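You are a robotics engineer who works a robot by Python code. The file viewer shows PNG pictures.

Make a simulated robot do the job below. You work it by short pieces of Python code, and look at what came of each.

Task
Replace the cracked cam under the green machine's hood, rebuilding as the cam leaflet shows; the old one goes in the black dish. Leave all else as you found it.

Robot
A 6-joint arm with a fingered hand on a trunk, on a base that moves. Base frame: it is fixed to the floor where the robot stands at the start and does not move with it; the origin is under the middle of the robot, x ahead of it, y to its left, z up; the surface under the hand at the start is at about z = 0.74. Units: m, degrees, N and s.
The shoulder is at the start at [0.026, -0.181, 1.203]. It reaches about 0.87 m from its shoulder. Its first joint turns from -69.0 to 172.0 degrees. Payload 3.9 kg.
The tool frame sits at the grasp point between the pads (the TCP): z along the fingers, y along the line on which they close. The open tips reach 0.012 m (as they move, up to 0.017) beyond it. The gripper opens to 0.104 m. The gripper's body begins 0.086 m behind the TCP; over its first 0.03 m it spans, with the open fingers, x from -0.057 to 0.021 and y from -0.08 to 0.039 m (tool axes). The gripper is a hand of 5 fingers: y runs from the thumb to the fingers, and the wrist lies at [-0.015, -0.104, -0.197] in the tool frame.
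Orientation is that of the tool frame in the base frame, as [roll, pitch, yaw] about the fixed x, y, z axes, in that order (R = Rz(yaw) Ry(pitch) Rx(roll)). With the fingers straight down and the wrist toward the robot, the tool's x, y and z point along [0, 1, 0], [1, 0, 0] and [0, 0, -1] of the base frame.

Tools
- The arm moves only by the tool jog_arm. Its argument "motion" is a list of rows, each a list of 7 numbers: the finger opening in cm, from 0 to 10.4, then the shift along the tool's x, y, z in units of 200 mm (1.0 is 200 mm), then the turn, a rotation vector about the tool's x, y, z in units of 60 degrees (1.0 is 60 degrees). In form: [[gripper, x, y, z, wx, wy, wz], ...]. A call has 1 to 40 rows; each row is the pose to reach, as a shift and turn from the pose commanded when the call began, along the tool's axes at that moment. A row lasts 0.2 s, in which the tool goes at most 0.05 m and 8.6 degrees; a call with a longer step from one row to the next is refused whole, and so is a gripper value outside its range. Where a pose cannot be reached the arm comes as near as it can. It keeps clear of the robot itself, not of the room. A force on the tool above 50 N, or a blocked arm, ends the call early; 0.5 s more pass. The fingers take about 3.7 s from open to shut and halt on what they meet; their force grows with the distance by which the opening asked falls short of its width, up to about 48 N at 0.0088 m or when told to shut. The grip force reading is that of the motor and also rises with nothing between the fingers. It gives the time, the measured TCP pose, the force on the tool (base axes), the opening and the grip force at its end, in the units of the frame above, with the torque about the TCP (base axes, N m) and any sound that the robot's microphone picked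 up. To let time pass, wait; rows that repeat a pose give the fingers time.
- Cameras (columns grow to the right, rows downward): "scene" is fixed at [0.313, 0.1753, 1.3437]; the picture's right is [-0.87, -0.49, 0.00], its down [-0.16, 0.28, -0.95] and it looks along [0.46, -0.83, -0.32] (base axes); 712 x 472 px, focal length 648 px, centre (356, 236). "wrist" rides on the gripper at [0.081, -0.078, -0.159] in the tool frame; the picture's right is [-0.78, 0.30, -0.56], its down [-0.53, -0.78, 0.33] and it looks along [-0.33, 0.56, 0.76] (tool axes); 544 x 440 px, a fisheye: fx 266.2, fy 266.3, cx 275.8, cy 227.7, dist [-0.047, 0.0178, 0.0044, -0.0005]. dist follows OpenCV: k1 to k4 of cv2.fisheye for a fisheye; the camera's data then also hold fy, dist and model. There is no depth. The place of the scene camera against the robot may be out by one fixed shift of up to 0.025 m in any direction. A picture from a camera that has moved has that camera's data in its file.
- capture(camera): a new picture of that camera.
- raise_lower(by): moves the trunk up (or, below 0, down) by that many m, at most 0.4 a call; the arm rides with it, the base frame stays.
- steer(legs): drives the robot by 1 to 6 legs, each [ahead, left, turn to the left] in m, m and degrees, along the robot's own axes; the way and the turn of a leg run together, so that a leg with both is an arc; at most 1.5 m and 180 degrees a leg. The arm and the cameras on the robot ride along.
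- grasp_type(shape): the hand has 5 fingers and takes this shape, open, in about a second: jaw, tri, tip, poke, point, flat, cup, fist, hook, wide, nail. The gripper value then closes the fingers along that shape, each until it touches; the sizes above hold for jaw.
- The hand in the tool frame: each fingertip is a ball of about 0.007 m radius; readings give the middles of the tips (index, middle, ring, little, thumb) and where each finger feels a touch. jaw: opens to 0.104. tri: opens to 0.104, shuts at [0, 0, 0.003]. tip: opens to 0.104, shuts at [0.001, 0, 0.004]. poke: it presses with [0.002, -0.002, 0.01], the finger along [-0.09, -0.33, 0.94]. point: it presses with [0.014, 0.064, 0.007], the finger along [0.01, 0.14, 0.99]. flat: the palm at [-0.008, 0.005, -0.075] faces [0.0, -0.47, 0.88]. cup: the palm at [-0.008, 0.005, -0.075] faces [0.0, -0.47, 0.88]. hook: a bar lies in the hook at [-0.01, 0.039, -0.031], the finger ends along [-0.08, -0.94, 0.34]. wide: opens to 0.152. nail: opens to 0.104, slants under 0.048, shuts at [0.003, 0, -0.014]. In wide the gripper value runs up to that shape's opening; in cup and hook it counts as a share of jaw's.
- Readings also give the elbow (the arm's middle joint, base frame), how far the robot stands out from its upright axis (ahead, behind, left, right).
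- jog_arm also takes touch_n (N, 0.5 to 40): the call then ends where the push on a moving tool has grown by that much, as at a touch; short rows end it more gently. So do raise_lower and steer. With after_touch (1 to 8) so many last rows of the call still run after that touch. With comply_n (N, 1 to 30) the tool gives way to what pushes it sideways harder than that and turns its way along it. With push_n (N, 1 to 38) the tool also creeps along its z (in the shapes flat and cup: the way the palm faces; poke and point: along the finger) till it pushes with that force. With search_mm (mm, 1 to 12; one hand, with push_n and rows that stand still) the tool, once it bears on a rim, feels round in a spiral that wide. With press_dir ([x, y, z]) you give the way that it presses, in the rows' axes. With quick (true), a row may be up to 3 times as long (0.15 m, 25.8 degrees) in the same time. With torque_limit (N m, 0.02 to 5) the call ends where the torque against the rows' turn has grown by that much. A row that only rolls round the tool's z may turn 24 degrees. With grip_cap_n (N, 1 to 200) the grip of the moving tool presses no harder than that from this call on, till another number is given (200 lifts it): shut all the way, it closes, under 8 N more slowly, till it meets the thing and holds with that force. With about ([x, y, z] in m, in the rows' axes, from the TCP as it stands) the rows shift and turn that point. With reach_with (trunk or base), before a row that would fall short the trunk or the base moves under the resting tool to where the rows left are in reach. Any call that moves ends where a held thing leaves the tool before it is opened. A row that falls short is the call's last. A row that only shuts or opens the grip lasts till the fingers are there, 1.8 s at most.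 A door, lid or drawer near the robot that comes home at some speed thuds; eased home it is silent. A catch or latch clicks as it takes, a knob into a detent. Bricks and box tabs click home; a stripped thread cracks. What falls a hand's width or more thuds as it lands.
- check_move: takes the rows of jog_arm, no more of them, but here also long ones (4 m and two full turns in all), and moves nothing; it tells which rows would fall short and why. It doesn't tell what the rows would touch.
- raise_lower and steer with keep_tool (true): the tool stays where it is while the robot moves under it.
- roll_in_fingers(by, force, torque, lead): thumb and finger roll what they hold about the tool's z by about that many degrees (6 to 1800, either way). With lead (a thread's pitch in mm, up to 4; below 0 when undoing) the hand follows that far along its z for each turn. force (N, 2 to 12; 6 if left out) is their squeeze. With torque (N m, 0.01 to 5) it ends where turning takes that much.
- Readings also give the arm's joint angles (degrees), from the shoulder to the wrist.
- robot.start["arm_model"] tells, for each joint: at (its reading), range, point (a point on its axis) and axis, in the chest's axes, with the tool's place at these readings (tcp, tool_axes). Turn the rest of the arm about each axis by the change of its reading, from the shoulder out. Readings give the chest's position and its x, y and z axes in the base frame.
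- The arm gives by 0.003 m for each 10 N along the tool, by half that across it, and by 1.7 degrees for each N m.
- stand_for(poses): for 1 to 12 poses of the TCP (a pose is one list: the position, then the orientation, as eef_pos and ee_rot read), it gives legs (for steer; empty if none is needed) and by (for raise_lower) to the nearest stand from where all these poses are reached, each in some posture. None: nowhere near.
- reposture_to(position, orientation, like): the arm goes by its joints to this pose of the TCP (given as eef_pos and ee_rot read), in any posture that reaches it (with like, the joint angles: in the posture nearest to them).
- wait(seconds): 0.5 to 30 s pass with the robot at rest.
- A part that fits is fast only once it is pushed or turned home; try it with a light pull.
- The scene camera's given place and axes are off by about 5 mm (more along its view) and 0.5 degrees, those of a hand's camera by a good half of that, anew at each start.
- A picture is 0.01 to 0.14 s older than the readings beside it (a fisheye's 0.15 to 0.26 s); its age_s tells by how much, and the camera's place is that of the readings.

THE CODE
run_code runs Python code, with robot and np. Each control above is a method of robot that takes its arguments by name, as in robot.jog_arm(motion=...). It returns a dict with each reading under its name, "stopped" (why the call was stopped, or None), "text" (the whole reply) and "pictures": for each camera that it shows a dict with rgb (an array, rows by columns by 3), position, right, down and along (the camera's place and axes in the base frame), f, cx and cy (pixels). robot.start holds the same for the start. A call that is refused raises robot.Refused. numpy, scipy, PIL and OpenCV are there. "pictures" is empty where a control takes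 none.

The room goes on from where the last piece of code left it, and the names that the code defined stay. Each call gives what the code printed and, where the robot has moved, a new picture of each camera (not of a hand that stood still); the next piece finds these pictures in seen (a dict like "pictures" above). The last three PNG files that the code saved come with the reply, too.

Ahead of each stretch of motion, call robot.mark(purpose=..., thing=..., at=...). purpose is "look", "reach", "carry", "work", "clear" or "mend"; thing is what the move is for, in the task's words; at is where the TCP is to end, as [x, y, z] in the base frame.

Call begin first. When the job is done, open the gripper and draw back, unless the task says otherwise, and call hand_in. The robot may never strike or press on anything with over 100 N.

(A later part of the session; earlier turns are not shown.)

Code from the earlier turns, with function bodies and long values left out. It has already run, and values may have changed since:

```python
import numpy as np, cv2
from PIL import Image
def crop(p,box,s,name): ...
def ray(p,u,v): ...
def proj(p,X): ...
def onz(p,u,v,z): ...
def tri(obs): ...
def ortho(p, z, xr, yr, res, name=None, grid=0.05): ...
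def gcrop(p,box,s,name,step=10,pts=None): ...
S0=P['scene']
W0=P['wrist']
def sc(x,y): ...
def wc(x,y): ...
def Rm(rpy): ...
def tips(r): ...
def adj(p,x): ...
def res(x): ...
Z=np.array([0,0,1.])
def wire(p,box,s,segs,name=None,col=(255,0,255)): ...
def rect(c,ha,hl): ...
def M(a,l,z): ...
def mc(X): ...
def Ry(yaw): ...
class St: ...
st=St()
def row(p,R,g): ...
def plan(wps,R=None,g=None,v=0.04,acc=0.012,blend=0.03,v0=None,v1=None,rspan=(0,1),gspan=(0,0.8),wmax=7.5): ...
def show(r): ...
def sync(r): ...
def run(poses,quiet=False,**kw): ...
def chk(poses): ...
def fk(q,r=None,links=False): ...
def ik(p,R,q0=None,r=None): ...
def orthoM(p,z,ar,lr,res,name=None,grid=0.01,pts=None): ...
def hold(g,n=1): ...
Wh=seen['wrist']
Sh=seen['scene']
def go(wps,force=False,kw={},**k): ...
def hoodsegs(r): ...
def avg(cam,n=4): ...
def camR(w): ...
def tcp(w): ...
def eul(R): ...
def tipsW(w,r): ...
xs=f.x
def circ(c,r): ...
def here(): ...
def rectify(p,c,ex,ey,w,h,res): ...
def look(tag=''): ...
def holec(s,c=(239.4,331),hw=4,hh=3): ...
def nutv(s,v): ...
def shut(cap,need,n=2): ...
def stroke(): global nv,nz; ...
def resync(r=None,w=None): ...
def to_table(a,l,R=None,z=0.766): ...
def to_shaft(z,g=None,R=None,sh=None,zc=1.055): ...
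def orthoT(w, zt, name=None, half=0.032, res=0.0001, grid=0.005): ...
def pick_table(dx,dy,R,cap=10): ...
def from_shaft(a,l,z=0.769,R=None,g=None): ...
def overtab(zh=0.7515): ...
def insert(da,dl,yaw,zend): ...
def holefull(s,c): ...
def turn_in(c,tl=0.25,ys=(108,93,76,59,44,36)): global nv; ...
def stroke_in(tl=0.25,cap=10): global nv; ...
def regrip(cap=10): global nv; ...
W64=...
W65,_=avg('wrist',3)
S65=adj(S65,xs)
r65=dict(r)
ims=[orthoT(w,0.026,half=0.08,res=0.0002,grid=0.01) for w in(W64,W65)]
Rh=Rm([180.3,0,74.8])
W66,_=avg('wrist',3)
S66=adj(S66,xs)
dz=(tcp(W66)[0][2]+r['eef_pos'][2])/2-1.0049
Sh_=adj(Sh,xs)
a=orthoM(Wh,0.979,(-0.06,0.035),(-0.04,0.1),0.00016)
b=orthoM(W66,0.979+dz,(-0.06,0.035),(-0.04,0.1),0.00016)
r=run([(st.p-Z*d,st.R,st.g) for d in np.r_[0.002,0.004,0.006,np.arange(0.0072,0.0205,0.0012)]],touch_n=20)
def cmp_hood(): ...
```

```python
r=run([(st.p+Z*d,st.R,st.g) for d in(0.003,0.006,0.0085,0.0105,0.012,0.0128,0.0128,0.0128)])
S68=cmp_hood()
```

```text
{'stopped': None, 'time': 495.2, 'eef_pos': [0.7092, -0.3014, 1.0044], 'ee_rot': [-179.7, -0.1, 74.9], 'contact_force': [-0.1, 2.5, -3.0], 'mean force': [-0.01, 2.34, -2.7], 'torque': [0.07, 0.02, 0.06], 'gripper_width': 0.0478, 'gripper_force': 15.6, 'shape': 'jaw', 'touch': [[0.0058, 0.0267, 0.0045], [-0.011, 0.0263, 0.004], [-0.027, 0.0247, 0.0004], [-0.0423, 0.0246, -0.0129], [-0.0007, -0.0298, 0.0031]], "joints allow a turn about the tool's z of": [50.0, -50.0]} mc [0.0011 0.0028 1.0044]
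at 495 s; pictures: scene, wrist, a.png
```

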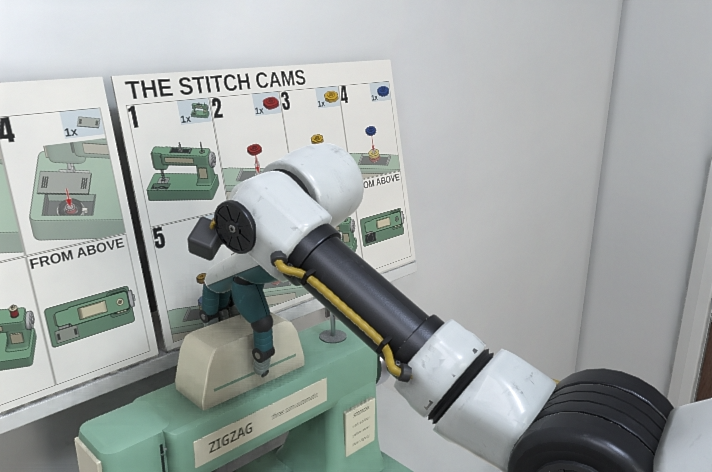

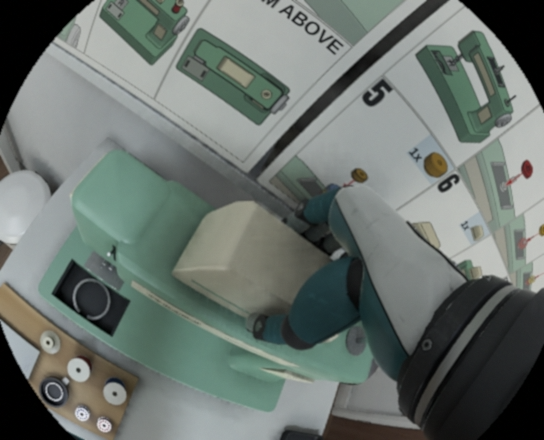

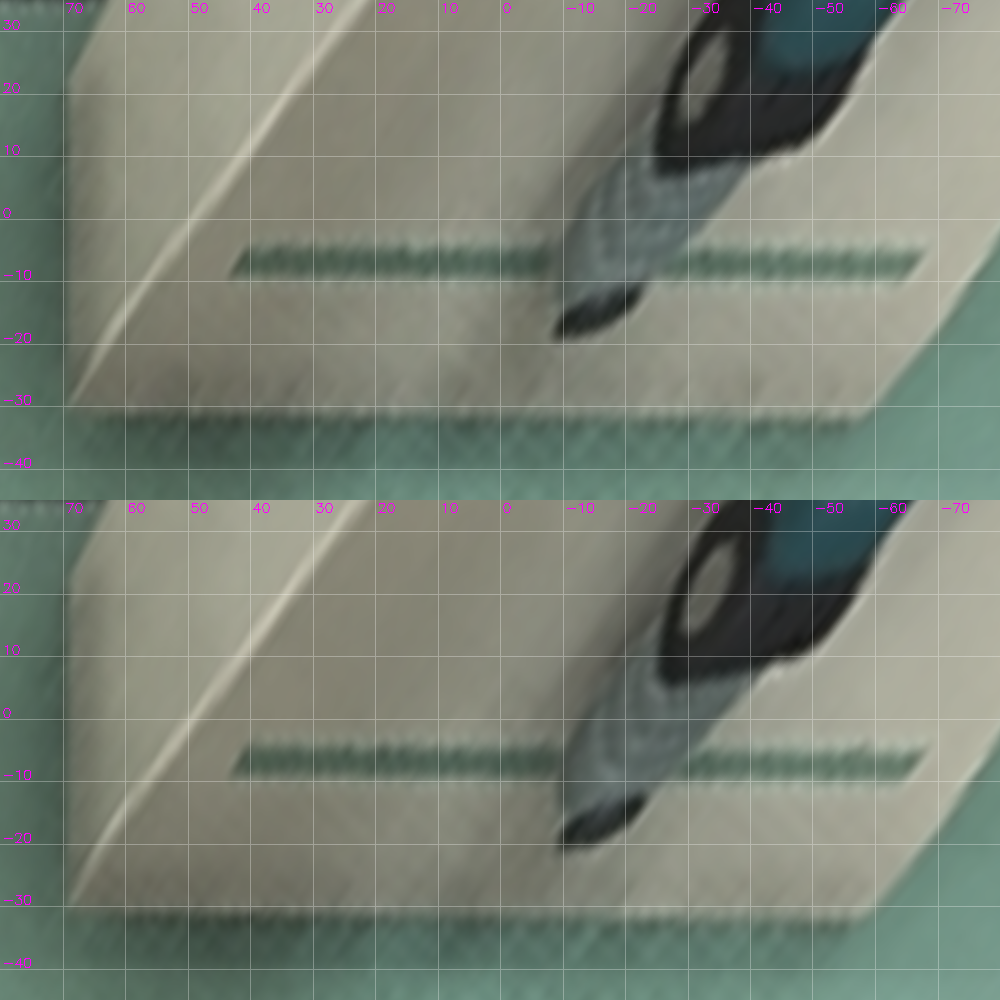

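```python
end=M(-0.18,-0.12,1.07)
robot.mark(purpose='clear',thing='hood',at=list(end))
r=run(hold(7.6,2),quiet=True);print(r['gripper_width'],r.get('heard'),r['fingertips'])
if r['gripper_width']>0.07:
    r=go([M(0,0.0035,1.078),M(-0.09,-0.05,1.078),end],R=Ry(86),g=10.4,blend=[0.015,0.04],gspan=(0.45,1),rspan=(0.35,1),v0=0.008)
Wf,_=avg('wrist',3);Sf,_=avg('scene',3)
a=orthoM(W0,0.745,(-0.32,0.0),(-0.42,0.32),0.0007,grid=0.05);b=orthoM(Wf,0.745,(-0.32,0.0),(-0.42,0.32),0.0007,grid=0.05)
Image.fromarray(np.vstack([a,b])).save('a.png')
Image.fromarray(np.hstack([np.array(Image.fromarray(s['rgb']).crop((160,290,320,420)).resize((640,520),Image.BICUBIC)) for s in(S0,Sf)])).save('b.png')
```

```text
0.0755 None [[0.0064, 0.0449, 0.004], [-0.0104, 0.045, 0.0043], [-0.0276, 0.0462, 0.0002], [-0.0426, 0.0462, -0.0136], [-0.0004, -0.0463, 0.003]]
{'stopped': None, 'time': 499.3, 'eef_pos': [0.5014, -0.3702, 1.0702], 'ee_rot': [179.7, 0.1, 85.9], 'contact_force': [-0.4, -0.7, 0.2], 'torque': [-0.06, -0.03, -0.04], 'gripper_width': 0.1031, 'gripper_force': 0.0, 'shape': 'jaw', "joints allow a turn about the tool's z of": [0.0, -60.0]} mc [-0.1788 -0.1219  1.0702]
at 499 s; pictures: scene, wrist, a.png, b.png
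```

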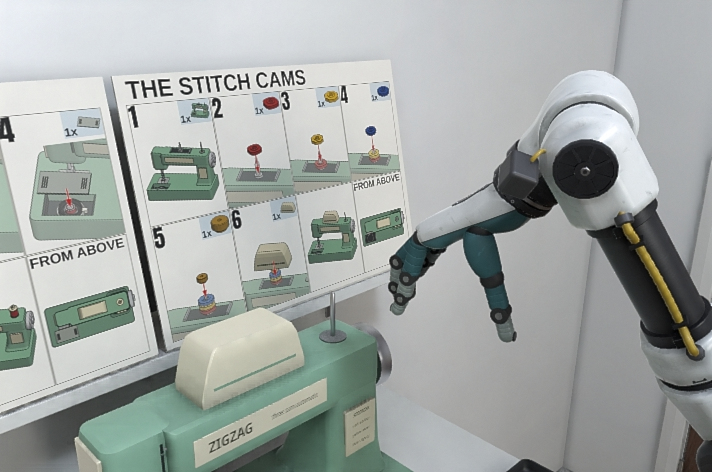

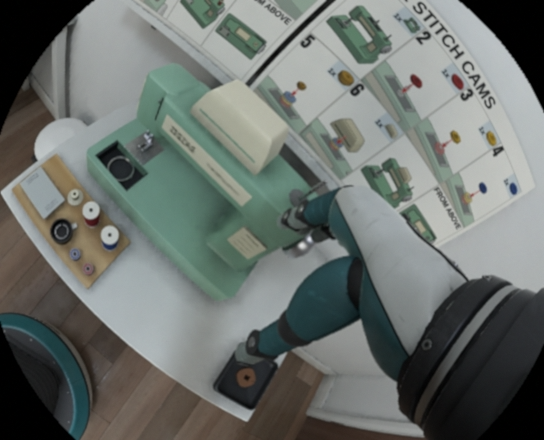

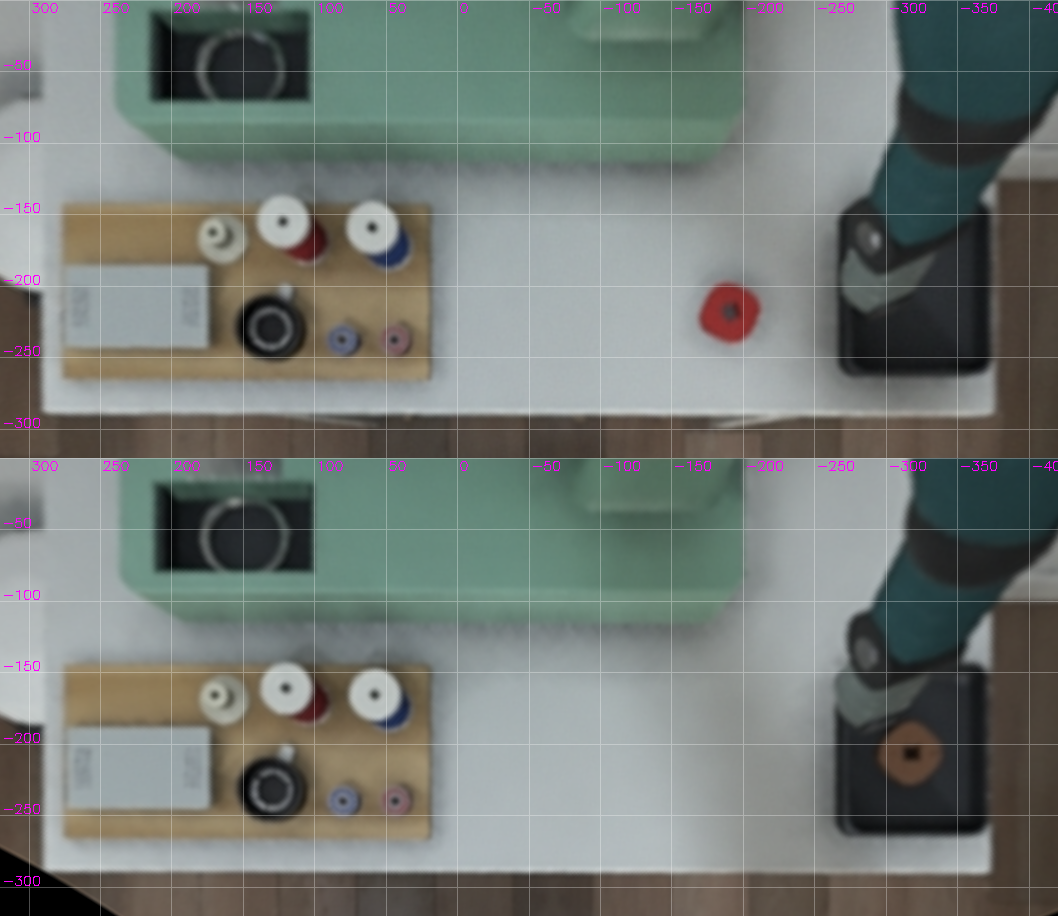

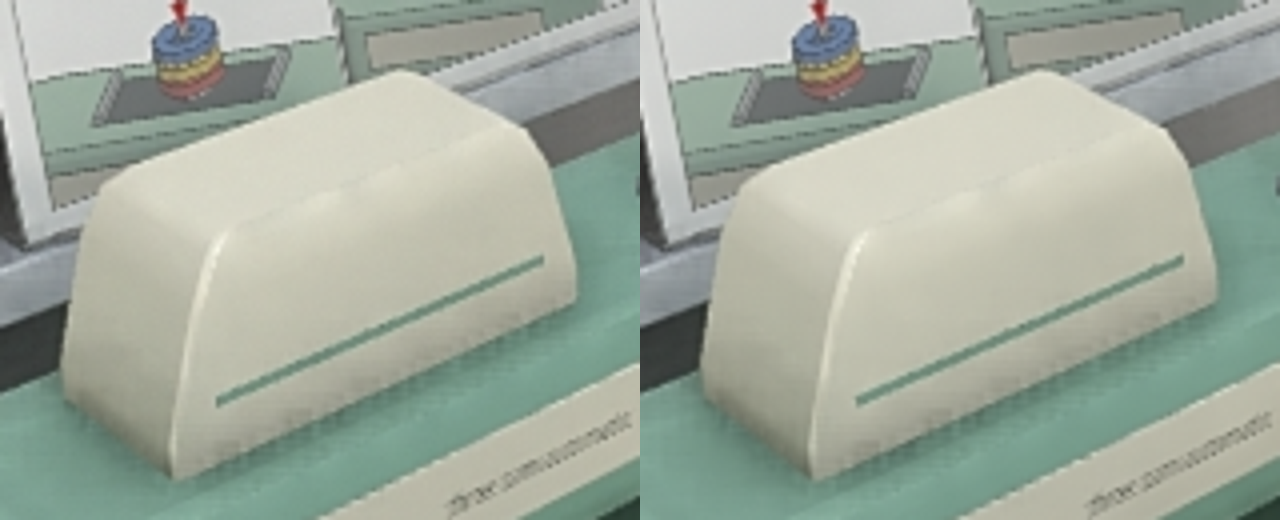

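Request:
hand_in()

```text
Handed in.
```

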